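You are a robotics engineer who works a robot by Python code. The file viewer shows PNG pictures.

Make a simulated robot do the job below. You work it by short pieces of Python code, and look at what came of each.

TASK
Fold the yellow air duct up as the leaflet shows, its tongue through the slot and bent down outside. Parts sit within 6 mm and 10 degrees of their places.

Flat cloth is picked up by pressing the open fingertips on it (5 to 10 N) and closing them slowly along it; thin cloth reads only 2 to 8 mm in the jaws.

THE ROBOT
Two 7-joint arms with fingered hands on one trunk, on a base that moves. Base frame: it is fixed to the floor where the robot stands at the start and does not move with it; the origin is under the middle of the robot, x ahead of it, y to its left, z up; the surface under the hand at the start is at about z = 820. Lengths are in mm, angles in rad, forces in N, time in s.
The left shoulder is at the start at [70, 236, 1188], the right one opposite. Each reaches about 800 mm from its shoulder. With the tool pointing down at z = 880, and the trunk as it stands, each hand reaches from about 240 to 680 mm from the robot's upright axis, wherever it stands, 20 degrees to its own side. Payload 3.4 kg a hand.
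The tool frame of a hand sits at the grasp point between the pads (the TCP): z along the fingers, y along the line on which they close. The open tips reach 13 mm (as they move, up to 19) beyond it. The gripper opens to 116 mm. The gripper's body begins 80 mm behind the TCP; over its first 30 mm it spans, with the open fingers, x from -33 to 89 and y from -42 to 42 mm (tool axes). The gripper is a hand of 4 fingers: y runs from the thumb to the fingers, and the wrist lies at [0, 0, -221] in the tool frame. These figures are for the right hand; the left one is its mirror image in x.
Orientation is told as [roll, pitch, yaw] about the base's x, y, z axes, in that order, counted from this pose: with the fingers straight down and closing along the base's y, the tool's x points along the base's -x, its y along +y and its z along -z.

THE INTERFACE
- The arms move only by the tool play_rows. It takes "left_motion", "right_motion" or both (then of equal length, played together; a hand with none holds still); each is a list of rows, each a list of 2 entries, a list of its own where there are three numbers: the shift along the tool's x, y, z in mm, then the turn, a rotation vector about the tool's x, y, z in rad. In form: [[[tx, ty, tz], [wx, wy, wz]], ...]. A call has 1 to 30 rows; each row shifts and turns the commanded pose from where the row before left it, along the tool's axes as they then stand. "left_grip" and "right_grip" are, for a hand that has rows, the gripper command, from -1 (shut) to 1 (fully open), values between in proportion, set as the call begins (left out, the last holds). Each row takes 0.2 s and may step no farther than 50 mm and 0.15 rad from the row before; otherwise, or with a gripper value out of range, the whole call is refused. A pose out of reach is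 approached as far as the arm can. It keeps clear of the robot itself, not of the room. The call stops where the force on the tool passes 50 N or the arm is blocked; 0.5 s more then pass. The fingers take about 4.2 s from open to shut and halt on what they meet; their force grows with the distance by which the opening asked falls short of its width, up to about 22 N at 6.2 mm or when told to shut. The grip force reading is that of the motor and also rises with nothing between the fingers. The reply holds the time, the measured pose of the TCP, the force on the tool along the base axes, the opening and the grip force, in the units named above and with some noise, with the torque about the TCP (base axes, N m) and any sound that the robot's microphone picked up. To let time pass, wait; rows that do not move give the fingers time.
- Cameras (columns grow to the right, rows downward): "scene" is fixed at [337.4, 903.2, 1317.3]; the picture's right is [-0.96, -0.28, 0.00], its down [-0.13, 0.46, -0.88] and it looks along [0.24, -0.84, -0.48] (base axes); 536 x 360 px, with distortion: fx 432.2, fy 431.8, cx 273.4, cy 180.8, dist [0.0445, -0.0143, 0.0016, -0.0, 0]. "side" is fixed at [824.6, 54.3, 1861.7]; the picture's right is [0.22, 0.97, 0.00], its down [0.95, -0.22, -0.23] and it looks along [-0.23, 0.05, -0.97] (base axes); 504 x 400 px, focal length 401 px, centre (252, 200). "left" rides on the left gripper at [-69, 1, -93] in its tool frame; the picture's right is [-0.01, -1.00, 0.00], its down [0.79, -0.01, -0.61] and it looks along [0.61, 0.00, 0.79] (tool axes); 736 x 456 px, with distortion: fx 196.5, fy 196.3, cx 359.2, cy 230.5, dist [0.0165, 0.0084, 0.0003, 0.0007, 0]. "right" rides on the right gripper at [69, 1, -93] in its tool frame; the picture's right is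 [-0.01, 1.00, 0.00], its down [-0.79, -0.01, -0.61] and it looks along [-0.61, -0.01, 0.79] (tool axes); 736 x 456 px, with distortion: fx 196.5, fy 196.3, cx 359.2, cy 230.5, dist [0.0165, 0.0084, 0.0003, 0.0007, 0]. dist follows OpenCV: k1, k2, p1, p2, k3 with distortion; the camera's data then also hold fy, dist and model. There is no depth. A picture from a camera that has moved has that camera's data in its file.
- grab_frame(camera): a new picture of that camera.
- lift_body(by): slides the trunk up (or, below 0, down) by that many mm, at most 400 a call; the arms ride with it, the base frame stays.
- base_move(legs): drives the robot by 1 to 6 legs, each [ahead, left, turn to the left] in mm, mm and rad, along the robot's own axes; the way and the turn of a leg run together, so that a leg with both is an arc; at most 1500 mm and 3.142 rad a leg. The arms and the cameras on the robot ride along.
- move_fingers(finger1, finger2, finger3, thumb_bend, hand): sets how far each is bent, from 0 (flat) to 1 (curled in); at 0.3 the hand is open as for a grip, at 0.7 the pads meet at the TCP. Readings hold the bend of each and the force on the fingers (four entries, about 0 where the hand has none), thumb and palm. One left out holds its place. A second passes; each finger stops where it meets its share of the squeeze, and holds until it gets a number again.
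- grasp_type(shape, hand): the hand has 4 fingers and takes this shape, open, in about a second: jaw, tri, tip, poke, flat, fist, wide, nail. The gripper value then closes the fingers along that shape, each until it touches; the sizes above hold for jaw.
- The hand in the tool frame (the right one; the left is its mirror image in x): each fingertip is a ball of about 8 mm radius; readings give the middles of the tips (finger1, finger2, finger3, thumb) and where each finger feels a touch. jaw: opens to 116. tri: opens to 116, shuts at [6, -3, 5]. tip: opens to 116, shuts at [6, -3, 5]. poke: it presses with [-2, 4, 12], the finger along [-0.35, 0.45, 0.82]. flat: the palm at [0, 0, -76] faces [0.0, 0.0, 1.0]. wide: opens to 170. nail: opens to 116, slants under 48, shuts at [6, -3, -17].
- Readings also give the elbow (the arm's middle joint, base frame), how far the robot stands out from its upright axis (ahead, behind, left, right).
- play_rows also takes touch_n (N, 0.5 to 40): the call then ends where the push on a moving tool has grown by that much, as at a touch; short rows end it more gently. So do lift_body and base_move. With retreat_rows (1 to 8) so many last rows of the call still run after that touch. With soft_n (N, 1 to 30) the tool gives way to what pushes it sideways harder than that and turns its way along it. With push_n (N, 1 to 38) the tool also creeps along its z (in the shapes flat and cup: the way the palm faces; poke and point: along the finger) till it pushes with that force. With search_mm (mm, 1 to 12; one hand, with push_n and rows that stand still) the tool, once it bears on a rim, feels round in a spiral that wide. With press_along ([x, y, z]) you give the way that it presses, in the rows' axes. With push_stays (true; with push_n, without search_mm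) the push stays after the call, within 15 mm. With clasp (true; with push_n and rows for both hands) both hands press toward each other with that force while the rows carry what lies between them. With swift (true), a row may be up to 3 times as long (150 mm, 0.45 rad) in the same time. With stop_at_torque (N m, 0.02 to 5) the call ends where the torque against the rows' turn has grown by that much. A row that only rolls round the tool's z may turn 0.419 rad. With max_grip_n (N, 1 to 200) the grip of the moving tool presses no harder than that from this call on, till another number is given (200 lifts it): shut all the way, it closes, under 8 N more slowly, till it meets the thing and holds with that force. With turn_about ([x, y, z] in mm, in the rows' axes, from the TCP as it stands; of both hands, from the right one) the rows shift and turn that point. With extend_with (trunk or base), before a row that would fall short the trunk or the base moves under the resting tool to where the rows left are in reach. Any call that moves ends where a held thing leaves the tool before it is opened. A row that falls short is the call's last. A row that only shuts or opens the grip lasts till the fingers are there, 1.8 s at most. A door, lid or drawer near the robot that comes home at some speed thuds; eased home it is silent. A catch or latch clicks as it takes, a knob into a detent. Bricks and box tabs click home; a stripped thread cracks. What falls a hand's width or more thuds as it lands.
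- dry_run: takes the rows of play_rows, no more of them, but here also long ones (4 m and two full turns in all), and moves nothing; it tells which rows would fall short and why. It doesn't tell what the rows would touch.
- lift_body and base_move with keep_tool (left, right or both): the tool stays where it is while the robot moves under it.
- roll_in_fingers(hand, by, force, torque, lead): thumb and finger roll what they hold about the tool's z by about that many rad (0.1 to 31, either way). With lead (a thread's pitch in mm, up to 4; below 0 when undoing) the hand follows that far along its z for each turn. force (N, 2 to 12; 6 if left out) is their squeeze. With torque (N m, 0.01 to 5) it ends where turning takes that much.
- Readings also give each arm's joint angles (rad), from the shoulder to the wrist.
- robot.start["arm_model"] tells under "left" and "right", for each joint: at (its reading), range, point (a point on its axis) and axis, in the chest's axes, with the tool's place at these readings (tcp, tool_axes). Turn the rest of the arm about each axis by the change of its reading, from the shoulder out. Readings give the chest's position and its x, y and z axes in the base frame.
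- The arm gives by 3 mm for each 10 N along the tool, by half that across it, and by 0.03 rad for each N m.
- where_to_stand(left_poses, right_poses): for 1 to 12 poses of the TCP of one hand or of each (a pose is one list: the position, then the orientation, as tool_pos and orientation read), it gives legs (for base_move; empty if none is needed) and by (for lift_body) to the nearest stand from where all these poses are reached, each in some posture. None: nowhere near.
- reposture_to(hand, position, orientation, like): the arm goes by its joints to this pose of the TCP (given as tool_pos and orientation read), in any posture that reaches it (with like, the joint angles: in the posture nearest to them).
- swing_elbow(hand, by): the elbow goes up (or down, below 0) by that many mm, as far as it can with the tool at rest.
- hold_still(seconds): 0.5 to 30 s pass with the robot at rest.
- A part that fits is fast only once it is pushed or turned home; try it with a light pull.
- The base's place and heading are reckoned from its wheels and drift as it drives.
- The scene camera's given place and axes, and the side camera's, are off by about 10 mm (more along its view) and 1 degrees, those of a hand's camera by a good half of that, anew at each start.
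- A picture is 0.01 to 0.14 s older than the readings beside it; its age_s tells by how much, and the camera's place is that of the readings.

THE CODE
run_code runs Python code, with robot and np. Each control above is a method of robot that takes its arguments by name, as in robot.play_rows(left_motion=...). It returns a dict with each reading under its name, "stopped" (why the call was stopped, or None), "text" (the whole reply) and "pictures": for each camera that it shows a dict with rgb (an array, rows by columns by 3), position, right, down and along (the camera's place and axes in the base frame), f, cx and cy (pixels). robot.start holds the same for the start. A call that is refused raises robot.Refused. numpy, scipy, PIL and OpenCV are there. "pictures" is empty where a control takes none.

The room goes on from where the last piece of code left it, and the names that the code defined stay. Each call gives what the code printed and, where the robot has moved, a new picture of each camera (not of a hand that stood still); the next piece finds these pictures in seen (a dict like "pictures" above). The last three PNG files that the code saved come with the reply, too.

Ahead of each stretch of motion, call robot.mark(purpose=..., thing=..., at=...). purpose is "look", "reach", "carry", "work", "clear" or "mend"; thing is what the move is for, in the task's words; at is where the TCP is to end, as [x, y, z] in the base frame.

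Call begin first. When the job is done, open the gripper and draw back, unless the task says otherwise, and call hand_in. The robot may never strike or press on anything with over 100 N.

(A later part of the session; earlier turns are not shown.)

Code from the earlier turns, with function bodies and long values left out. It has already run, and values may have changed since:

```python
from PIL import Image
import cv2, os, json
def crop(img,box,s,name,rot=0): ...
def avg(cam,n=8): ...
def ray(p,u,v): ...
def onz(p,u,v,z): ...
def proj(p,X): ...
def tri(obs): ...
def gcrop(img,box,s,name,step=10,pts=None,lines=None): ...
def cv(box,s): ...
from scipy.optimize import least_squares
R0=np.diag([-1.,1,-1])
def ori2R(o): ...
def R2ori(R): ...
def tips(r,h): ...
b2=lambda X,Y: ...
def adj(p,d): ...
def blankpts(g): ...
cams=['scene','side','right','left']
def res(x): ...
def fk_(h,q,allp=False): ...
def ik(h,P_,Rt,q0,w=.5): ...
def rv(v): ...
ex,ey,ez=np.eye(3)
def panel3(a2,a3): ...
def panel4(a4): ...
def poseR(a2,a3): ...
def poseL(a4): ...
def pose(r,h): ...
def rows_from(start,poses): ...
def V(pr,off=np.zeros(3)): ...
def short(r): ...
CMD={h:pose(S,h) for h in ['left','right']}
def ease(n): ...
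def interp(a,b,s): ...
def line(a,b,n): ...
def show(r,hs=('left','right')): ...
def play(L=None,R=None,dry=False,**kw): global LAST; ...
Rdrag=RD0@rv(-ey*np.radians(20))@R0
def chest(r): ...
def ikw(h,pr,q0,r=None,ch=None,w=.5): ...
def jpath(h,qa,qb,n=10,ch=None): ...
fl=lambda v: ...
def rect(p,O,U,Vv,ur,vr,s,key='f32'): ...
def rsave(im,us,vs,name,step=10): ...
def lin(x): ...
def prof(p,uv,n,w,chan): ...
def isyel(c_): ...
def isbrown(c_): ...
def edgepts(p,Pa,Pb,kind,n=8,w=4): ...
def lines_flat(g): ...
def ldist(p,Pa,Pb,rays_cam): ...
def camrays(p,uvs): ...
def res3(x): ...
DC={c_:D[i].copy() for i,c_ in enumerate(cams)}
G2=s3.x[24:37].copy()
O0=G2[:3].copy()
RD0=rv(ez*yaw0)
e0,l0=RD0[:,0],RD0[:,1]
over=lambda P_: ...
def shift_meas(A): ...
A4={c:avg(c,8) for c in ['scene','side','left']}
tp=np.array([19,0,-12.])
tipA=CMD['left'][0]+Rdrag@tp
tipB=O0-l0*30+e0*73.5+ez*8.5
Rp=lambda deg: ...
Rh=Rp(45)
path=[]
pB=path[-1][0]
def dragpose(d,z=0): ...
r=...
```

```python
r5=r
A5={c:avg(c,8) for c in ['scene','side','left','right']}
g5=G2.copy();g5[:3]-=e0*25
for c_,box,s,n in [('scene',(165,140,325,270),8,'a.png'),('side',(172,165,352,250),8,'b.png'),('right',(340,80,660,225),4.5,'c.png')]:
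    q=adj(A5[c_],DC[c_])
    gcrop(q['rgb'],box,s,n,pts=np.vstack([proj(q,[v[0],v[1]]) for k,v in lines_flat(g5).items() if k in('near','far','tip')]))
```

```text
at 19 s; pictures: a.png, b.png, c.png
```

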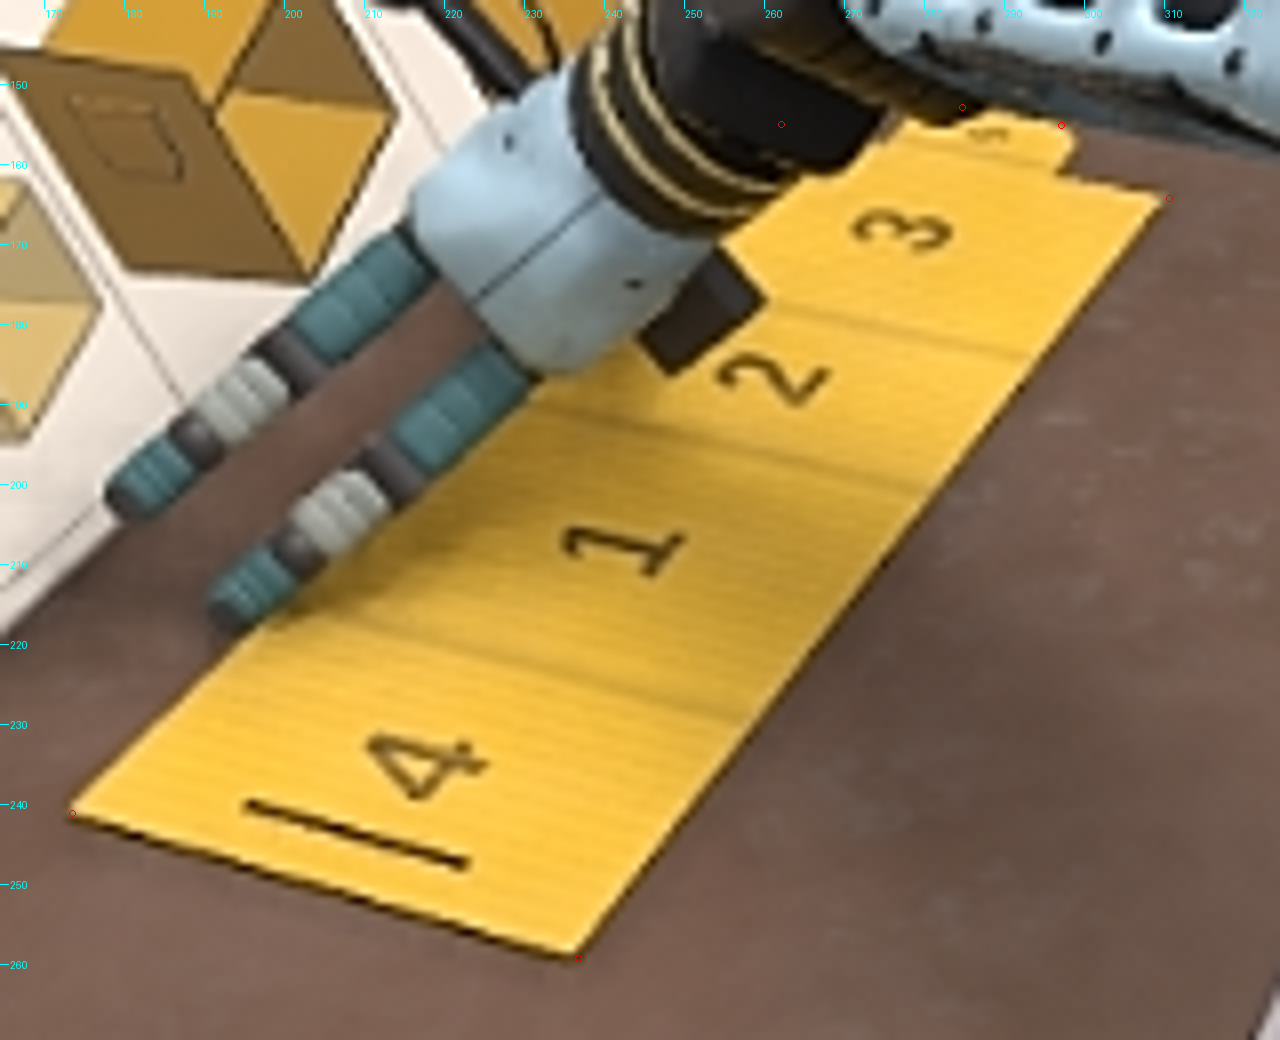

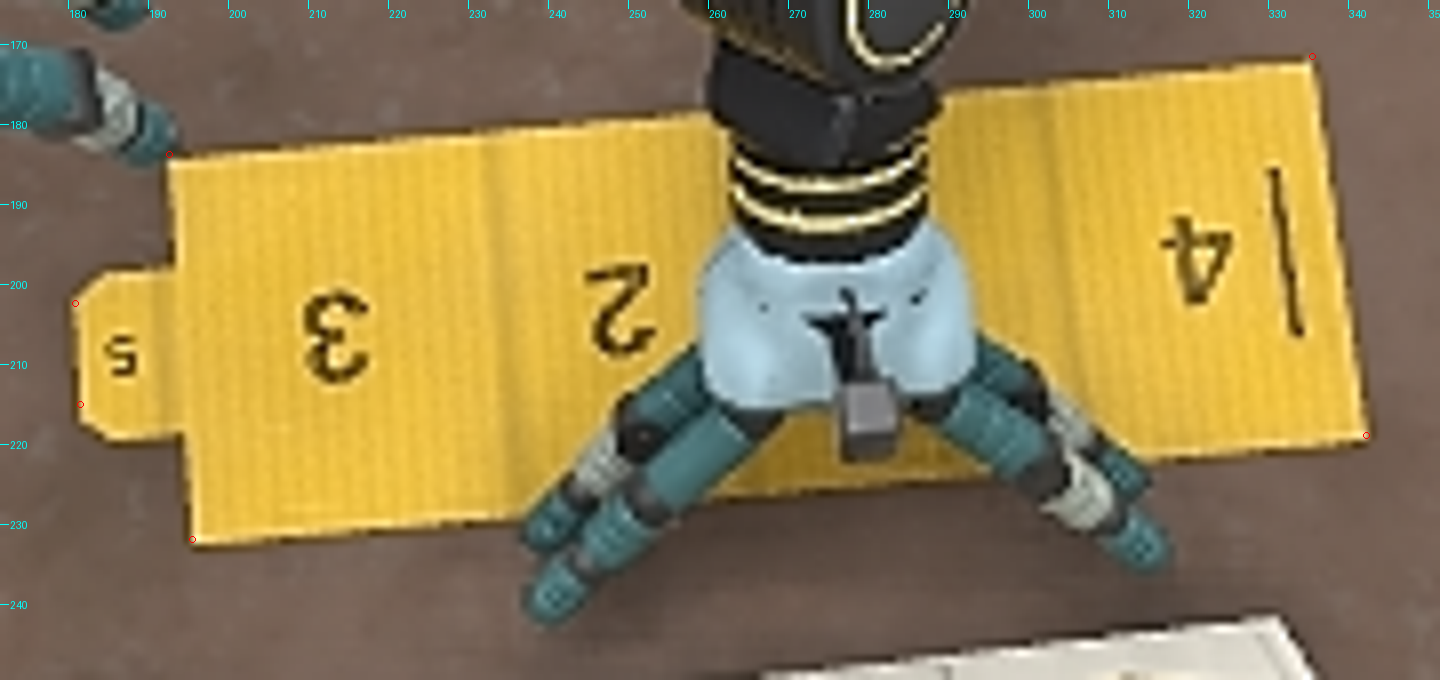

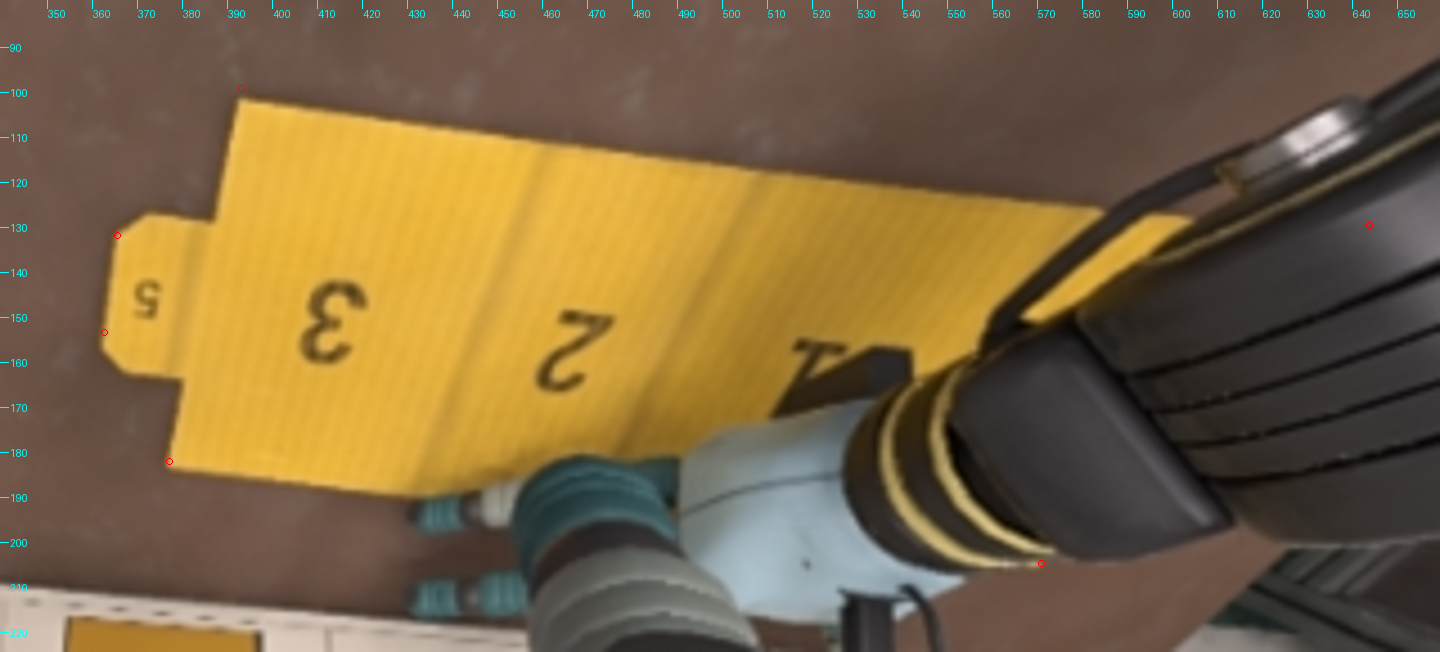

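```python
CMD['left']=dragpose(25,-5)
r=play(L=[dragpose(25+186*s,-5) for s in ease(18)],push_n=2.5,press_along=fl(Rp(33).T@(-ez)))
print((tips(r,'left')-O0)@RD0);r6=r
A6={c:avg(c,8) for c in ['scene','side','left','right']}
```

```text
t 23.4 stopped: None {}
left [517.2, 173.4, 824.3] [-0.009, -0.347, -0.13] F [0.4, -1.2, 2.0] T [-0.16, 0.1, 0.07] open 169.0 gf 0.1 [0.1, 0.1, 1.9, 0.0, 0.0, 0.1] q [1.1, 0.829, -1.475, 1.803, -2.222, 1.175, -0.63]
{'left_touch': [None, None, [20.5, -91.5, -4.7], None], "left joints allow a turn about the tool's z of": [2.618, -4.189]}
[[-102.812   65.577   19.534]
 [-138.948   66.141    7.418]
 [-137.592 -119.676    6.015]
 [-102.236 -122.422   20.313]]
at 23 s; pictures: scene, left, side
```

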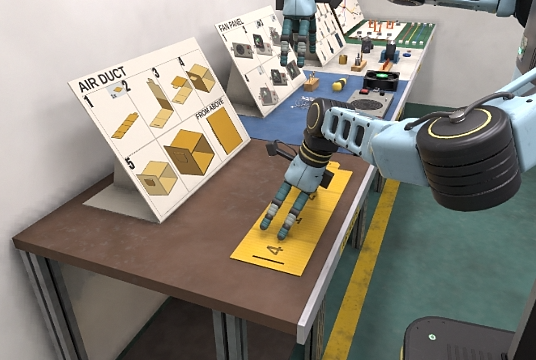

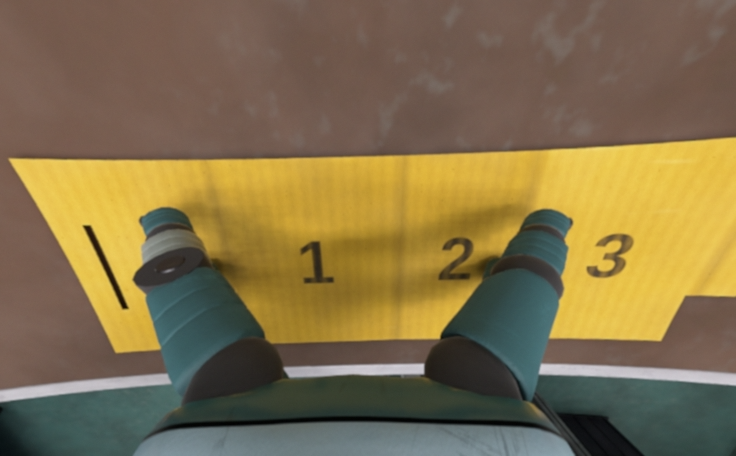

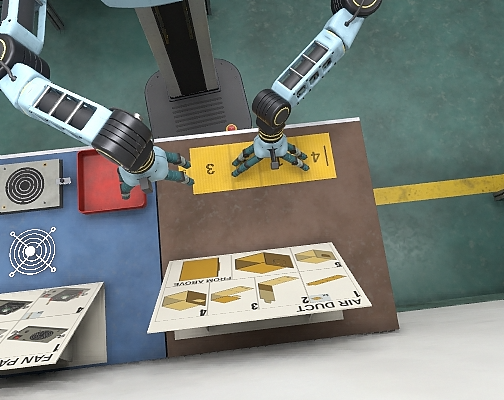

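```python
def fit_flat(A,g,cs=('scene','side'),ws=(7,4,3),freez=False,verbose=True):
    g=g.copy()
    for w in ws:
        OBs=[]
        for c_ in cs:
            q=adj(A[c_],DC[c_])
            for k,(Pa,Pb,kind,n) in lines_flat(g).items():
                if kind=='crease': continue
                pts=edgepts(q,Pa,Pb,kind,n,w=w*(1 if c_ in cams[:2] else 2))
                if pts: OBs.append((q,k,camrays(q,pts)))
        idx=[0,1,3]+([2] if freez else [])
        def f(v):
            gg=g.copy();gg[idx]=v;Ln=lines_flat(gg)
            return np.concatenate([ldist(q,Ln[k][0],Ln[k][1],rc) for q,k,rc in OBs])/.4
        s=least_squares(f,g[idx],x_scale='jac',loss='soft_l1');g[idx]=s.x
        if verbose:print(len(s.fun),np.median(abs(s.fun)).round(2),g[:4])
    return g
g6=G2.copy();g6[:3]-=e0*140;g6=fit_flat(A6,g6)
fit_flat(A6,g6,['left'],(3,))
O6=g6[:3];RD6=rv(ez*g6[3]);e6,l6=RD6[:,0],RD6[:,1]
print((O6-O0)@RD0,over(O6-e6*65+l6*93),over(O6-e6*65-l6*171),(tips(r6,'left')-O6)@RD6)
```

```text
87 0.17 [502.108 201.587 823.134  -0.102]
109 0.14 [502.066 201.519 823.134  -0.102]
112 0.15 [502.053 201.531 823.134  -0.102]
55 0.27 [501.978 201.483 823.134  -0.101]
[-135.086   -2.738    0.   ] -38.16996968012993 -39.58495443993974 [[  34.465   67.237   19.534]
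 [  -1.633   68.968    7.418]
 [  -6.285 -116.796    6.015]
 [  28.963 -120.683   20.313]]
at 23 s; pictures: none, as the robot has not moved
```

```python
CMD['left']=(pose(r6,'left')[0]-ez*.6,Rp(20))
tipA=CMD['left'][0]+Rp(20)@tp
Rh=Rp(34)
tipB=O0-l0*32-e0*56+ez*6.5
path=[]
for s in ease(8):
    R_=interp((tipA,Rp(20)),(tipB,Rh),s)[1]
    c1=tipA+ez*16;c2=tipB+ez*16
    t_=(1-s)**3*tipA+3*s*(1-s)**2*c1+3*s*s*(1-s)*c2+s**3*tipB
    path.append((t_-R_@tp,R_))
pB=path[-1][0];dd=86
if play(L=path+[(pB-e0*d,Rh) for d in (30,60,dd+5)],dry=True):
    robot.mark(purpose='mend',thing='yellow air duct',at=fl(pB))
    r=play(L=path);print((tips(r,'left')-O6)@RD6)
    if not r['stopped']:
        robot.mark(purpose='work',thing='yellow air duct',at=fl(pB-e0*dd))
        v=np.r_[1,2,3,4,5,[6]*10,5,3,2,1];ds_=np.cumsum(v)/v.sum()*dd
        r=play(L=[CMD['left']]*3+[(pB-e0*d,Rh) for d in ds_],push_n=4,press_along=fl(Rh.T@(-ez)))
        print((tips(r,'left')-O0)@RD0);r7=r
        A7={c:avg(c,8) for c in ['scene','side','left','right']}
```

```text
['every row is in reach']
t 25.4 stopped: None {}
left [597.9, 158.6, 831.0] [0.0, -0.592, -0.131] F [-0.3, -0.8, -0.1] T [-0.01, 0.0, -0.02] open 169.9 gf 0.2 [0.1, 0.0, 0.1, 0.0, 0.0, 0.0] q [1.084, 0.712, -1.461, 1.611, -2.443, 0.99, -0.592]
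{"left joints allow a turn about the tool's z of": [2.967, -4.189]}
[[ 111.001   60.726   29.755]
 [  78.916   62.368    9.241]
 [  72.494 -127.225    8.905]
 [ 104.878 -127.975   30.446]]
t 30.5 stopped: None {}
left [512.5, 169.9, 824.7] [0.0, -0.595, -0.135] F [3.0, -0.6, 3.7] T [0.0, 0.1, -0.11] open 169.9 gf 0.1 [0.0, 2.2, 2.3, 0.0, 0.0, 0.0] q [0.981, 0.916, -1.48, 1.97, -2.606, 1.063, -0.415]
{'left_touch': [None, [22.6, 95.8, -10.0], [23.7, -95.6, -12.0], None], "left joints allow a turn about the tool's z of": [3.316, -4.014]}
[[-111.94    61.301   23.481]
 [-144.527   62.733    3.477]
 [-144.547 -128.167    2.868]
 [-112.717 -127.499   24.17 ]]
at 30 s; pictures: scene, left, side
```

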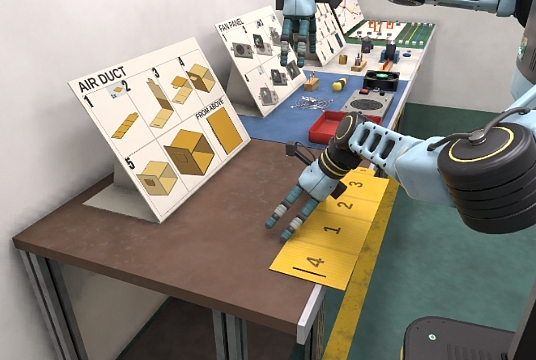

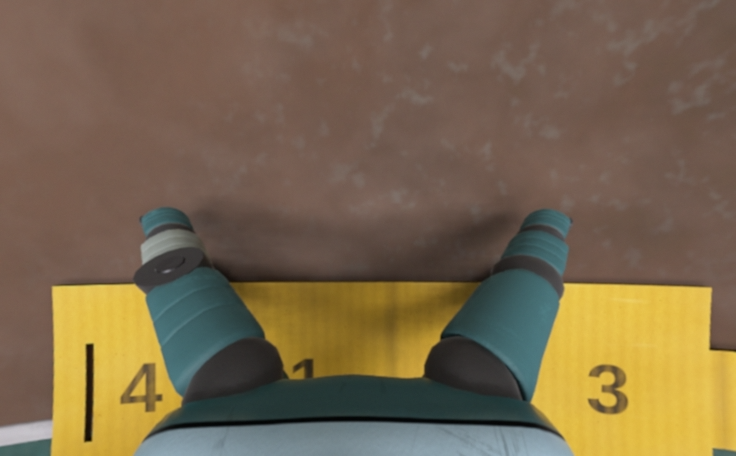

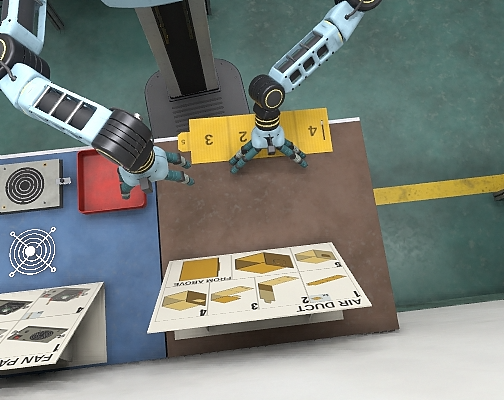

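```python
def isbrown(c_): return (5<c_[0]-c_[2]<60 and 70<c_[0]<170) or (c_[1]>c_[0]+8 and c_[1]>c_[2]-2 and c_[1]<150)
g7=G2.copy();g7[:3]-=e0*212+l0*3;g7=fit_flat(A7,g7)
fit_flat(A7,g7,('scene','side','left'),(3,),freez=True)
O7=g7[:3].copy();RD7=rv(ez*g7[3]);e7,l7=RD7[:,0],RD7[:,1]
print((O7-O0)@RD0,over(O7-e7*65+l7*93),over(O7-e7*65-l7*171))
L1,L2,L3,L4,W=110.4,75.7,107.7,92.5,130.4
for Dd,ly in [(500,50),(540,50),(540,80)]:
  Oc=np.array([Dd,ly,822-1187.])
  q=np.array([0.2,0.2,-0.8,1.5,-1,-1.2,2.0])
  for a2,a3 in [(0,0),(45,0),(90,0),(90,45),(90,93)]:
        p,R_=poseR(*np.radians([a2,a3]));q,e=ik('right',p+Oc,R_,q);print(Dd,ly,'R',a2,a3,q.round(2),round(e,1),fk_('right',q,1)[2][3].round(),fk_('right',q,1)[2][5].round())
  q,e=ik('right',p+Oc+ex*212,R_,q);print('fwd',q,e)
  q=np.array([0.1,0.15,-0.6,1.5,-1.3,-0.6,-1.1])
  for a4 in [0,45,90]:
        p,R_=poseL(np.radians(a4));q,e=ik('left',p+Oc,R_,q);print(Dd,ly,'L',a4,q.round(2),round(e,1),fk_('left',q,1)[2][3].round(),fk_('left',q,1)[2][5].round())
  q,e=ik('left',p+Oc+ex*212,R_,q);print('fwd',q,e)
```

```text
51 0.27 [423.831 213.76  823.134  -0.13 ]
60 0.23 [424.001 213.703 823.134  -0.13 ]
56 0.22 [424.022 213.71  823.134  -0.13 ]
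73 0.3 [424.547 213.806 823.431  -0.13 ]
[-214.044   -1.093    0.   ] 38.041578846151936 44.169926592210416
500 50 R 0 0 [ 0.04  0.3  -1.09  1.58 -1.42 -1.41  1.81] 0.0 [  93. -294. -268.] [ 238.  -44. -365.]
500 50 R 45 0 [ 0.1   0.32 -1.15  1.67 -1.62 -1.43  1.01] 0.0 [ 106. -298. -265.] [ 238.  -33. -337.]
500 50 R 90 0 [ 0.17  0.26 -1.23  1.65 -1.72 -1.27  0.24] 0.0 [ 124. -281. -265.] [ 238.   -5. -326.]
500 50 R 90 45 [ 0.2   0.37 -1.25  1.75 -1.61 -1.03 -0.54] 0.0 [ 130. -310. -258.] [ 238.  -31. -315.]
500 50 R 90 93 [ 0.32  0.45 -1.35  1.88 -1.18 -0.98 -1.56] 0.0 [ 154. -331. -243.] [ 238.  -42. -287.]
fwd [ 0.711  0.174 -1.216  1.136 -1.14  -0.583 -1.242] 0.0030065669238881604
500 50 L 0 [-0.26  0.47 -0.75  1.78 -1.69 -0.85 -1.17] 0.0 [  23.  342. -249.] [ 222.  142. -365.]
500 50 L 45 [-0.3   0.44 -0.71  1.88 -1.64 -0.81 -2.07] 0.0 [  14.  336. -250.] [ 222.  131. -339.]
500 50 L 90 [-0.3   0.35 -0.72  1.89 -1.66 -0.79 -2.94] 0.0 [   9.  312. -257.] [ 222.  105. -328.]
fwd [ 0.323  0.115 -0.634  1.198 -1.552 -0.56  -2.83 ] 0.00218128783201158
540 50 R 0 0 [ 0.13  0.26 -1.06  1.49 -1.37 -1.36  1.81] 0.0 [ 117. -283. -266.] [ 278.  -44. -365.]
540 50 R 45 0 [ 0.2   0.29 -1.13  1.58 -1.55 -1.38  1.03] 0.0 [ 132. -290. -262.] [ 278.  -33. -337.]
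540 50 R 90 0 [ 0.28  0.24 -1.23  1.55 -1.64 -1.24  0.28] 0.0 [ 152. -275. -259.] [ 278.   -5. -326.]
540 50 R 90 45 [ 0.33  0.35 -1.27  1.66 -1.53 -1.02 -0.5 ] 0.0 [ 161. -305. -249.] [ 278.  -31. -315.]
540 50 R 90 93 [ 0.47  0.44 -1.4   1.79 -1.08 -0.97 -1.5 ] 0.0 [ 190. -327. -229.] [ 278.  -42. -287.]
fwd [ 0.866  0.08  -1.346  0.867 -1.189 -0.555 -0.993] 0.005801520255970635
540 50 L 0 [-0.16  0.43 -0.73  1.7  -1.64 -0.78 -1.18] 0.0 [  48.  331. -257.] [ 262.  142. -365.]
540 50 L 45 [-0.18  0.41 -0.71  1.8  -1.57 -0.77 -2.1 ] 0.0 [  43.  328. -257.] [ 262.  131. -339.]
540 50 L 90 [-0.16  0.35 -0.74  1.8  -1.55 -0.78 -2.97] 0.0 [  46.  311. -263.] [ 262.  105. -328.]
fwd [ 0.505  0.087 -0.72   0.958 -1.566 -0.576 -2.678] 0.004334511596608696
540 80 R 0 0 [ 0.16  0.17 -1.09  1.41 -1.39 -1.38  1.81] 0.0 [ 124. -259. -268.] [ 278.  -14. -365.]
540 80 R 45 0 [ 0.23  0.2  -1.17  1.5  -1.56 -1.41  1.02] 0.0 [ 140. -264. -264.] [ 278.   -3. -337.]
540 80 R 90 0 [ 0.31  0.14 -1.26  1.46 -1.64 -1.27  0.26] 0.0 [ 160. -248. -258.] [ 278.   25. -326.]
540 80 R 90 45 [ 0.36  0.25 -1.31  1.58 -1.52 -1.04 -0.52] 0.0 [ 170. -279. -252.] [ 278.   -1. -315.]
540 80 R 90 93 [ 0.49  0.34 -1.42  1.71 -1.07 -1.   -1.52] 0.0 [ 198. -301. -233.] [ 278.  -12. -287.]
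fwd [ 0.897 -0.035 -1.389  0.734 -1.19  -0.574 -0.951] 0.007346435787196764
540 80 L 0 [-0.18  0.5  -0.69  1.73 -1.64 -0.76 -1.12] 0.0 [  44.  351. -248.] [ 262.  172. -365.]
540 80 L 45 [-0.2   0.5  -0.67  1.83 -1.55 -0.75 -2.04] 0.0 [  40.  350. -248.] [ 262.  161. -339.]
540 80 L 90 [-0.18  0.44 -0.71  1.85 -1.52 -0.78 -2.92] 0.0 [  44.  335. -254.] [ 262.  135. -328.]
fwd [ 0.486  0.165 -0.714  1.016 -1.542 -0.547 -2.664] 0.004002555063740667
at 30 s; pictures: none, as the robot has not moved
```

```python
def Wd(pr,O=None,R_=None):
    O=OD if O is None else O;R_=RD if R_ is None else R_
    return O+R_@pr[0],R_@pr[1]
OD=O7-ez*1;RD=RD7
for bx,by,dz in [(-106,194,0),(-106,194,70),(-90,170,70),(-90,194,110)]:
  ch=(np.array([bx+4,by,1187.+dz]),np.eye(3));print('stand',bx,by,dz)
  q=np.array([0.2,0.3,-1.0,1.5,-1.2,-1.4,2.0])
  for a2,a3 in [(0,0),(90,0),(90,93)]:
        pr=Wd(poseR(*np.radians([a2,a3])));q,e=ikw('right',pr,q,ch=ch);print(' R',a2,a3,q.round(2),round(e,1),fk_('right',q,1)[2][3].round())
  q,e=ikw('right',(pr[0]+e7*214,pr[1]),q,ch=ch);print(' fwd',q,e)
  q=np.array([0.0,0.4,-0.7,1.5,-1.3,-0.6,-1.1])
  for a4 in [0,90]:
        pr=Wd(poseL(np.radians(a4)));q,e=ikw('left',pr,q,ch=ch);print(' L',a4,q.round(2),round(e,1),fk_('left',q,1)[2][3].round())
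print(r7['text'])
```

```text
stand -106 194 0
 R 0 0 [ 0.11  0.29 -1.12  1.54 -1.34 -1.55  1.81] 0.0 [ 110. -290. -266.]
 R 90 0 [ 0.27  0.25 -1.28  1.59 -1.61 -1.41  0.2 ] 0.0 [ 149. -277. -259.]
 R 90 93 [ 0.55  0.45 -1.54  1.83 -1.03 -1.23 -1.48] 0.0 [ 203. -330. -220.]
 fwd [ 0.852  0.239 -1.41   1.103 -0.965 -0.745 -1.157] 0.002674268726856046
 L 0 [-0.08  0.51 -0.83  1.71 -1.62 -0.75 -1.13] 0.0 [  66.  350. -249.]
 L 90 [-0.05  0.48 -0.9   1.82 -1.47 -0.8  -2.92] 0.0 [  72.  341. -253.]
stand -106 194 70
 R 0 0 [ 0.14  0.17 -1.15  1.17 -1.37 -1.52  2.05] 0.0 [ 119. -257. -269.]
 R 90 0 [ 0.26  0.15 -1.3   1.27 -1.68 -1.46  0.43] 0.0 [ 145. -251. -263.]
 R 90 93 [ 0.43  0.37 -1.5   1.56 -1.22 -1.14 -1.29] 0.0 [ 179. -308. -241.]
 fwd [ 0.802  0.045 -1.472  0.678 -1.267 -0.729 -0.771] 0.0067355414652383455
 L 0 [ 0.04  0.43 -0.98  1.36 -1.78 -0.87 -0.84] 0.0 [  93.  328. -257.]
 L 90 [-0.12  0.3  -0.77  1.52 -1.87 -0.71 -2.59] 0.0 [  56.  298. -267.]
stand -90 170 70
 R 0 0 [ 0.13  0.11 -1.17  1.14 -1.39 -1.57  2.05] 0.0 [ 114. -241. -271.]
 R 90 0 [ 0.24  0.08 -1.32  1.23 -1.7  -1.49  0.41] 0.0 [ 140. -232. -265.]
 R 90 93 [ 0.39  0.3  -1.51  1.54 -1.24 -1.17 -1.32] 0.0 [ 173. -290. -248.]
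 fwd [ 0.768  0.02  -1.444  0.724 -1.246 -0.76  -0.859] 0.005497361538498253
 L 0 [-0.01  0.51 -0.97  1.42 -1.79 -0.89 -0.81] 0.0 [  80.  348. -250.]
 L 90 [-0.18  0.38 -0.75  1.59 -1.88 -0.72 -2.55] 0.0 [  41.  319. -260.]
stand -90 194 110
 R 0 0 [ 0.15  0.08 -1.18  0.93 -1.39 -1.53  2.22] 0.0 [ 119. -231. -270.]
 R 90 0 [ 0.24  0.08 -1.32  1.07 -1.72 -1.52  0.56] 0.0 [ 139. -231. -265.]
 R 90 93 [ 0.33  0.31 -1.48  1.41 -1.36 -1.12 -1.18] 0.0 [ 158. -293. -253.]
 fwd [ 0.759 -0.131 -1.534  0.324 -1.45  -0.767 -0.486] 0.03228355107433937
 L 0 [ 0.07  0.37 -1.07  1.15 -1.85 -0.97 -0.7 ] 0.0 [ 101.  310. -262.]
 L 90 [-0.09  0.28 -0.83  1.34 -1.98 -0.81 -2.43] 0.0 [  61.  290. -269.]
t: 30.5
left_tool_pos: [512.5, 169.9, 824.7]
left_orientation: [0.0, -0.595, -0.135]
left_contact_force: [3.0, -0.6, 3.7]
left_torque: [0.0, 0.1, -0.11]
left_opening: 169.9
left_finger_force: 0.1
left_shape: wide
left_bend: [0.0, 0.0, 0.0, 0.0]
left_finger forces: [0.0, 2.2, 2.3, 0.0, 0.0, 0.0]
left_fingertips: [[-19.3, 94.0, -13.4], [18.9, 95.4, -15.1], [19.1, -95.5, -14.5], [-19.2, -94.8, -14.3]]
left_touch: [-, [22.6, 95.8, -10.0], [23.7, -95.6, -12.0], -]
left_joint angles: [0.981, 0.916, -1.48, 1.97, -2.606, 1.063, -0.415]
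left_elbow: [225.8, 435.9, 1085.7]
right_tool_pos: [561.9, -87.9, 1073.4]
right_orientation: [0.0, 0.003, 0.002]
right_contact_force: [-0.1, 0.5, -0.2]
right_torque: [0.01, 0.01, -0.01]
right_opening: 115.9
right_finger_force: 0.1
right_shape: jaw
right_bend: [0.3, 0.3, 0.3, 0.3]
right_finger forces: [0.0, 0.0, 0.0, 0.1, 0.0, 0.1]
right_fingertips: [[18.5, 65.3, 5.2], [-19.2, 66.0, 4.7], [-19.3, -65.5, 4.8], [18.5, -66.3, 5.7]]
right_joint angles: [1.613, 0.262, -1.253, 1.096, -1.691, 1.881, 2.391]
right_elbow: [340.0, -284.7, 1209.1]
left joints allow a turn about the tool's z of: [3.316, -4.014]
trunk travel left (down, up): [-694.0, 246.0]
robot x, y, heading: [-0.3, -4.6, 0.001]
stands out: [613.0, 263.0, 501.0, 355.0]
chest position: [3.9, 0.6, 1187.9]
chest axes: [[1.0, -0.0001, -0.003], [0.0001, 1.0, -0.0003], [0.003, 0.0003, 1.0]]
at 30 s; pictures: none, as the robot has not moved
```

```python
ch=(np.array([-102,199,1238.]),np.eye(3))
gL=Wd(poseL(0));gR=Wd(poseR(0,0))
preL=(gL[0]-e7*50+ez*18,gL[1]);preR=(gR[0]-gR[1][:,2]*60+ez*18,gR[1])
qL,e=ikw('left',preL,[0,0.45,-0.9,1.5,-1.7,-.85,-.9],ch=ch);print(qL,e)
qR,e=ikw('right',preR,[0.1,0.2,-1.15,1.3,-1.4,-1.5,2.0],ch=ch);print(qR,e)
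jpath('left',np.array(r7['left_joint angles']),qL,ch=ch)
jpath('right',np.array(r7['right_joint angles']),qR,ch=ch)
print(gL[0],gR[0])
```

```text
[-0.136  0.546 -0.938  1.657 -1.734 -0.891 -1.001] 0.0005416397359489417
[ 0.017  0.214 -1.172  1.428 -1.447 -1.622  1.901] 0.00039481561647765513
0.0 tcp [407. 369. 878.] z [ 0.56 -0.07 -0.83] wrist [ 283.  385. 1061.] elb [ 124.  634. 1136.]
0.1 tcp [383. 313. 855.] z [ 0.48 -0.3  -0.82] wrist [ 276.  378. 1038.] elb [ 118.  627. 1115.]
0.2 tcp [359. 262. 845.] z [ 0.42 -0.5  -0.76] wrist [ 267.  372. 1014.] elb [ 109.  619. 1095.]
0.3 tcp [341. 220. 848.] z [ 0.38 -0.66 -0.64] wrist [256. 366. 990.] elb [  97.  612. 1076.]
0.4 tcp [330. 189. 858.] z [ 0.4  -0.78 -0.49] wrist [242. 361. 967.] elb [  83.  605. 1058.]
0.5 tcp [327. 173. 871.] z [ 0.45 -0.83 -0.33] wrist [226. 357. 944.] elb [  65.  597. 1041.]
0.6 tcp [331. 173. 883.] z [ 0.56 -0.81 -0.17] wrist [208. 353. 921.] elb [  46.  589. 1026.]
0.7 tcp [339. 190. 887.] z [ 0.68 -0.73 -0.06] wrist [188. 351. 899.] elb [  24.  581. 1014.]
0.8 tcp [345. 221. 881.] z [ 0.82 -0.58  0.01] wrist [165. 349. 878.] elb [   0.  573. 1004.]
0.9 tcp [344. 265. 865.] z [ 0.93 -0.37  0.03] wrist [139. 348. 859.] elb [-25. 565. 997.]
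1.0 tcp [330. 319. 840.] z [ 0.99 -0.13  0.  ] wrist [110. 348. 840.] elb [-51. 557. 993.]
0.0 tcp [ 455.  110. 1128.] z [ 0.01 -0.   -1.  ] wrist [ 453.  110. 1349.] elb [ 235.  -83. 1259.]
0.1 tcp [ 473.  181. 1063.] z [ 0.07  0.28 -0.96] wrist [ 457.  119. 1275.] elb [ 236.  -81. 1216.]
0.2 tcp [ 480.  246. 1018.] z [ 0.14  0.54 -0.83] wrist [ 450.  128. 1202.] elb [ 229.  -80. 1173.]
0.3 tcp [482. 298. 991.] z [ 0.22  0.73 -0.64] wrist [ 432.  136. 1133.] elb [ 216.  -79. 1132.]
0.4 tcp [482. 329. 976.] z [ 0.35  0.84 -0.42] wrist [ 404.  143. 1068.] elb [ 196.  -78. 1094.]
0.5 tcp [482. 335. 966.] z [ 0.52  0.83 -0.2 ] wrist [ 367.  151. 1009.] elb [ 170.  -76. 1059.]
0.6 tcp [478. 316. 953.] z [ 0.7   0.71 -0.02] wrist [323. 158. 958.] elb [ 140.  -75. 1029.]
0.7 tcp [465. 273. 932.] z [0.87 0.49 0.08] wrist [273. 164. 915.] elb [ 104.  -74. 1004.]
0.8 tcp [434. 214. 902.] z [0.98 0.19 0.1 ] wrist [217. 171. 881.] elb [ 66. -73. 985.]
0.9 tcp [378. 146. 869.] z [ 0.99 -0.14  0.06] wrist [159. 176. 856.] elb [ 24. -71. 972.]
1.0 tcp [295.  80. 840.] z [ 0.89 -0.46  0.  ] wrist [ 99. 182. 840.] elb [-19. -70. 965.]
[379.479 312.532 822.134] [348.676  51.936 822.134]
at 30 s; pictures: none, as the robot has not moved
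```

```python
def spheres(h,pr,op=40):
    sx=1 if h=='right' else -1;S_=[]
    for x_ in(-19,19):
        for sy in(-1,1):
            tip=np.array([x_,sy*(op/2+8),5+6*min(op,40)/40]);kn=np.array([x_,sy*(33+op*.22),-38]);b_=np.array([x_,sy*28,-85])
            S_+=[(*tip,8),(*(tip+kn)/2,10),(*kn,12),(*(kn+b_)/2,12),(*b_,14),(x_,sy*28,-110,14)]
    S_+=[(0,0,-105,33),(0,0,-140,35),(0,0,-175,40),(0,0,-221,52),(sx*50,0,-110,10),(sx*77,0,-104,17),(-sx*38,0,-90,12),(-sx*38,0,-108,12)]
    S_=np.array(S_,float);return pr[0]+S_[:,:3]@pr[1].T,S_[:,3]
def clear(a,b): return (np.linalg.norm(a[0][:,None]-b[0][None],axis=2)-a[1][:,None]-b[1][None]).min()
def tabclear(a):
    m=(a[0]-O7)@e7+a[1]>-65
    return (a[0][m,2]-a[1][m]).min()-823 if m.any() else 999
def fkw(h,q,ch):
    p,R_=fk_(h,q);return ch[0]+ch[1]@p,ch[1]@R_
upL=(pose(r7,'left')[0]+np.array([-25,30,80]),Rp(40));upR=(pose(r7,'right')[0]+np.array([-50,-60,-20]),R0)
qLa,_=ikw('left',upL,r7['left_joint angles']);qRa,_=ikw('right',upR,r7['right_joint angles'])
preL=(gL[0]-e7*70+ez*55+l7*15,gL[1]);preR=(gR[0]-gR[1][:,2]*60-l7*30+ez*55,gR[1])
qL,e=ikw('left',preL,qL,ch=ch);qR,e=ikw('right',preR,qR,ch=ch);print(qLa,qL,qRa,qR)
for s in np.linspace(0,1,11):
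    a_=spheres('left',fkw('left',qLa+(qL-qLa)*s,ch));b_=spheres('right',fkw('right',qRa+(qR-qRa)*s,ch))
    print(round(s,1),'L tab',round(tabclear(a_)),'L-R',round(clear(a_,spheres('right',fkw('right',qRa,ch)))),'| R tab',round(tabclear(b_)),'R-L',round(clear(b_,spheres('left',preL))))
print('final hands',clear(spheres('left',poseL(np.pi/2),2),spheres('right',poseR(np.pi/2,np.pi/2),2)))
```

```text
[ 1.034  1.162 -1.416  2.263 -2.59   1.099 -0.399] [-0.227  0.669 -0.894  1.871 -1.663 -0.893 -1.093] [ 1.511  0.573 -1.221  1.52  -1.641  1.885  2.498] [-0.021  0.361 -1.148  1.681 -1.428 -1.622  1.796]
0.0 L tab 105 L-R 277 | R tab 263 R-L 295
0.1 L tab 94 L-R 244 | R tab 200 R-L 211
0.2 L tab 74 L-R 219 | R tab 160 R-L 150
0.3 L tab 999 L-R 200 | R tab 141 R-L 114
0.4 L tab 999 L-R 182 | R tab 137 R-L 99
0.5 L tab 999 L-R 164 | R tab 127 R-L 90
0.6 L tab 999 L-R 156 | R tab 115 R-L 68
0.7 L tab 999 L-R 166 | R tab 96 R-L 56
0.8 L tab 999 L-R 186 | R tab 67 R-L 61
0.9 L tab 999 L-R 230 | R tab 42 R-L 90
1.0 L tab 999 L-R 295 | R tab 999 R-L 109
final hands 10.027442376545487
at 30 s; pictures: none, as the robot has not moved
```

```python
CMD['left']=(pose(r7,'left')[0]-ez*1,Rp(34));CMD['right']=pose(r7,'right')
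a_=CMD['left'];path=[]
for s in ease(10):
    R_=interp(a_,upL,s)[1];ctrl=a_[0]+e0*14+ez*50
    path.append(((1-s)**2*a_[0]+2*s*(1-s)*ctrl+s*s*upL[0],R_))
pR=line(CMD['right'],upR,10)
if play(L=path,R=pR,dry=True):
    robot.mark(purpose='clear',thing='yellow air duct',at=fl(upL[0]))
    r=play(L=path,R=pR,left_grip=-0.53,right_grip=-0.31)
    robot.mark(purpose='reach',thing='yellow air duct',at=fl(gL[0]))
    r=robot.lift_body(by=50);show(r)
    r=robot.base_move(legs=[[-106,198,0]]);LAST=r;print(r['text']);r8=r
```

```text
['every row is in reach']
t 33.7 stopped: None {}
left [486.7, 199.3, 905.0] [-0.002, -0.697, -0.133] F [0.3, 0.5, 0.8] T [-0.02, -0.02, 0.0] open 40.1 gf 0.0 [0.0, 0.0, 0.0, 0.1, 0.1, 0.1] q [1.028, 1.166, -1.407, 2.276, -2.595, 1.108, -0.394]
right [511.8, -147.4, 1054.5] [0.0, 0.003, 0.002] F [-0.3, 0.1, 0.4] T [0.01, 0.01, -0.03] open 40.1 gf 0.1 [0.0, 0.1, 0.1, 0.0, 0.0, 0.0] q [1.616, 0.607, -1.354, 1.534, -1.543, 1.813, 2.506]
{"left joints allow a turn about the tool's z of": [2.793, -4.189], "right joints allow a turn about the tool's z of": [0.524, -5.411]}
t 34.8 stopped: None {}
left [486.5, 200.5, 953.7] [-0.002, -0.697, -0.133] F [0.5, -0.7, 0.3] T [-0.01, 0.01, -0.01] open 40.1 gf 0.1 [0.0, 0.1, 0.0, 0.1, 0.1, 0.0] q [1.04, 1.166, -1.421, 2.274, -2.594, 1.105, -0.391]
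right [511.0, -149.0, 1105.1] [0.0, 0.003, 0.002] F [0.4, 0.5, -0.1] T [0.02, -0.02, -0.01] open 40.1 gf 0.0 [0.0, 0.0, 0.0, 0.0, 0.0, 0.0] q [1.62, 0.607, -1.361, 1.536, -1.539, 1.81, 2.506]
t: 37.0
left_tool_pos: [377.6, 398.4, 955.1]
left_orientation: [-0.003, -0.701, -0.128]
left_contact_force: [-0.3, 0.5, 0.5]
left_torque: [0.0, -0.03, -0.02]
left_opening: 40.1
left_finger_force: 0.0
left_shape: wide
left_bend: [0.56, 0.56, 0.56, 0.56]
left_finger forces: [0.1, 0.0, 0.1, 0.0, 0.0, 0.0]
left_fingertips: [[-19.0, 28.2, 5.2], [19.7, 28.1, 4.9], [18.6, -27.9, 4.2], [-19.3, -27.8, 5.2]]
left_joint angles: [1.042, 1.171, -1.419, 2.279, -2.592, 1.105, -0.391]
left_elbow: [77.3, 672.7, 1175.3]
right_tool_pos: [404.2, 49.8, 1106.3]
right_orientation: [-0.002, 0.0, 0.003]
right_contact_force: [0.6, -0.6, 0.2]
right_torque: [-0.02, 0.03, -0.02]
right_opening: 40.1
right_finger_force: 0.1
right_shape: jaw
right_bend: [0.56, 0.56, 0.56, 0.56]
right_finger forces: [0.0, 0.1, 0.1, 0.0, 0.0, 0.1]
right_fingertips: [[18.7, 27.8, 5.8], [-19.6, 28.1, 5.3], [-18.9, -27.7, 5.5], [18.9, -27.0, 3.8]]
right_joint angles: [1.621, 0.609, -1.36, 1.536, -1.538, 1.812, 2.508]
right_elbow: [204.1, -176.9, 1255.1]
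trunk travel left (down, up): [-743.0, 197.0]
robot x, y, heading: [-104.1, 197.2, 0.004]
stands out: [560.0, 263.0, 543.0, 438.0]
chest position: [-103.0, 196.9, 1235.7]
chest axes: [[1.0, 0.0037, -0.0019], [-0.0037, 1.0, -0.0015], [0.0019, 0.0015, 1.0]]
at 37 s; pictures: scene, right, left, side
```

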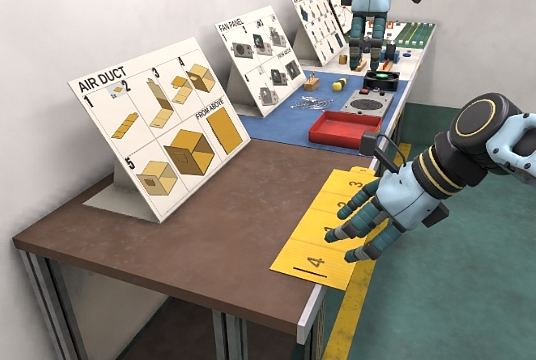

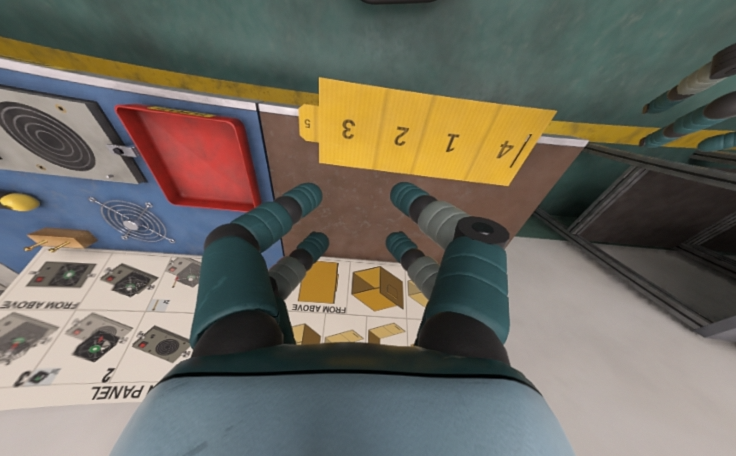

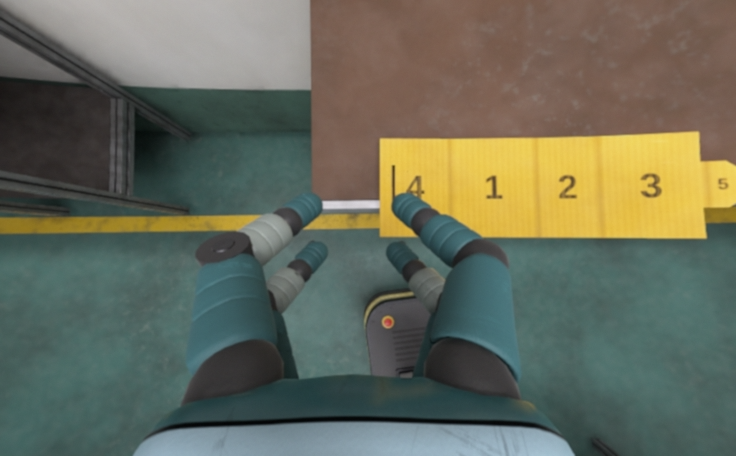

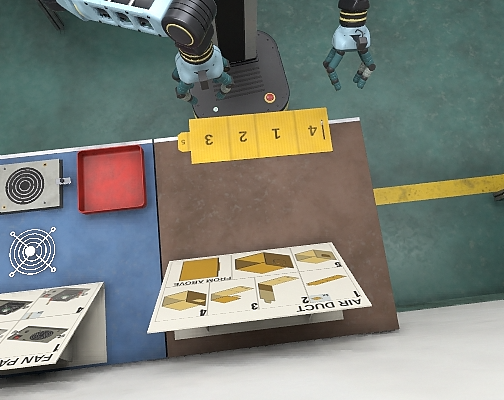

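```python
A8={c:avg(c,8) for c in ['scene','side','left','right']}
g8w=fit_flat(A8,g7,ws=(4,3))
g8l=fit_flat(A8,g7,['left'],(5,3));g8r=fit_flat(A8,g7,['right'],(5,3))
fit_flat(A8,g8l,['left'],(3,),freez=True);fit_flat(A8,g8r,['right'],(3,),freez=True)
qL,e=ikw('left',preL,qL);qR,e=ikw('right',preR,qR)
r=robot.reposture_to(hand='left',position=fl(preL[0]),orientation=fl(R2ori(preL[1])),like=fl(qL));LAST=r;show(r,['left'])
CMD['left']=preL
if not r['stopped']:
    robot.mark(purpose='reach',thing='yellow air duct',at=fl(gR[0]))
    r=robot.reposture_to(hand='right',position=fl(preR[0]),orientation=fl(R2ori(preR[1])),like=fl(qR));LAST=r;show(r)
    CMD['right']=preR
print(qL,qR);r9=r
A9={c:avg(c,8) for c in ['scene','side','left','right']}
```

```text
106 0.22 [423.255 213.771 823.134  -0.128]
105 0.21 [423.194 213.812 823.134  -0.127]
56 0.66 [426.551 212.731 823.134  -0.128]
57 0.7 [426.554 212.809 823.134  -0.128]
61 0.17 [425.139 212.559 823.134  -0.129]
71 0.2 [425.152 212.788 823.134  -0.129]
57 0.27 [426.201 213.376 824.234  -0.127]
71 0.15 [425.046 212.59  823.879  -0.13 ]
t 39.4 stopped: None {}
left [312.2, 335.7, 877.3] [-1.571, 0.006, 1.436] F [-0.3, 0.1, 0.2] T [-0.01, 0.0, 0.01] open 39.9 gf 0.1 [0.1, 0.0, 0.0, 0.0, 0.1, 0.1] q [-0.234, 0.679, -0.883, 1.883, -1.669, -0.881, -1.084]
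t 42.9 stopped: None {}
left [311.9, 336.1, 877.2] [-1.572, 0.005, 1.439] F [-0.2, -0.6, -1.2] T [0.03, 0.02, -0.02] open 39.9 gf 0.1 [0.0, 0.1, 0.0, 0.0, 0.0, 0.0] q [-0.236, 0.677, -0.88, 1.887, -1.662, -0.881, -1.093]
right [290.8, 49.9, 875.1] [1.572, -0.004, -2.044] F [0.3, 0.4, 0.1] T [0.01, 0.0, -0.01] open 40.4 gf 0.0 [0.0, 0.0, 0.1, 0.1, 0.0, 0.0] q [-0.042, 0.351, -1.126, 1.689, -1.45, -1.602, 1.785]
[-0.225  0.677 -0.888  1.881 -1.655 -0.885 -1.098] [-0.018  0.356 -1.147  1.685 -1.428 -1.625  1.789]
at 43 s; pictures: scene, right, left, side
```

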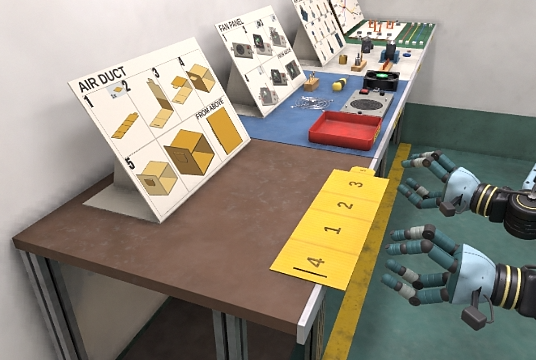

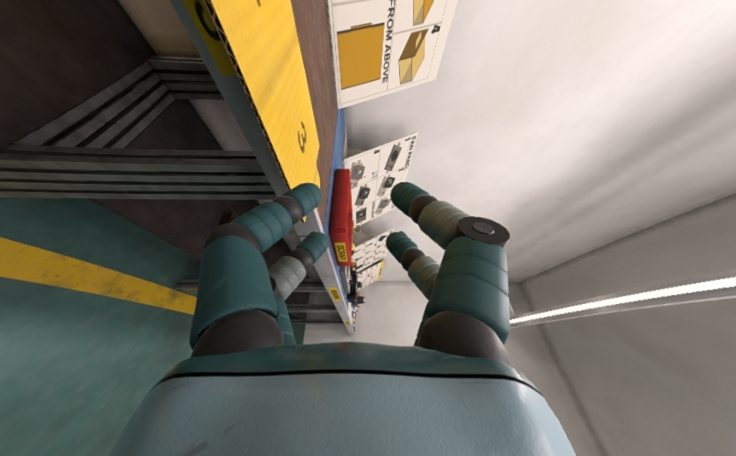

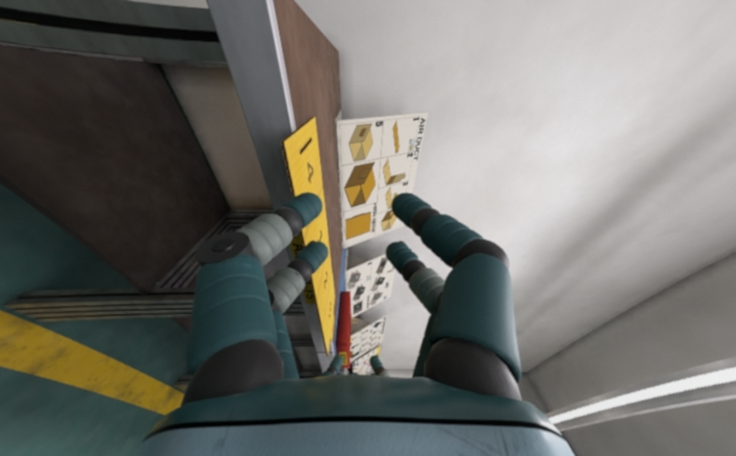

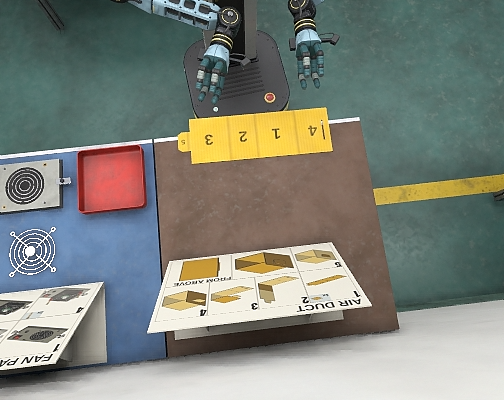

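```python
OW=g8w[:3].copy();OD=np.array([425.5,213.0,823.3]);yawD=-0.128;RD=rv(ez*yawD);eD,lD=RD[:,0],RD[:,1]
qr=adj(A9['right'],DC['right']);ql=adj(A9['left'],DC['left'])
im,us,vs=rect(qr,OD-eD*65.2,-lD,-ez,(90,250),(-15,15),9);rsave(im,us,vs,'a1.png',5)
im,us,vs=rect(ql,OD-eD*65.2,-lD,-ez,(-160,0),(-15,15),9);rsave(im,us,vs,'a2.png',5)
im,us,vs=rect(ql,OD+lD*147.7,-eD,-ez,(-80,80),(-15,15),9);rsave(im,us,vs,'a3.png',5)
def stack(names,out,h=False):
    I=[Image.open(n) for n in names]
    o=Image.new('RGB',(sum(i.width for i in I),max(i.height for i in I)) if h else (max(i.width for i in I),sum(i.height for i in I)));k=0
    for i in I: o.paste(i,(k,0) if h else (0,k));k+=i.width if h else i.height
    for n in names: os.remove(n)
    o.save(out)
stack(['a1.png','a2.png','a3.png'],'a.png')
qs=adj(A9['scene'],DC['scene']);pL_,RL_=pose(r9,'left')
im,us,vs=rect(qs,pL_-(OD-OW)+RL_[:,0]*(-19),-RL_[:,2],RL_[:,1],(-25,130),(-70,70),7);rsave(im,us,vs,'b.png',10)
gcrop(A9['side']['rgb'],(170,0,360,175),6,'c.png',10,pts=proj(adj(A9['side'],DC['side']),np.vstack([tips(r9,'left'),tips(r9,'right')])-(OD-OW)))
```

```text
at 43 s; pictures: a.png, b.png, c.png
```

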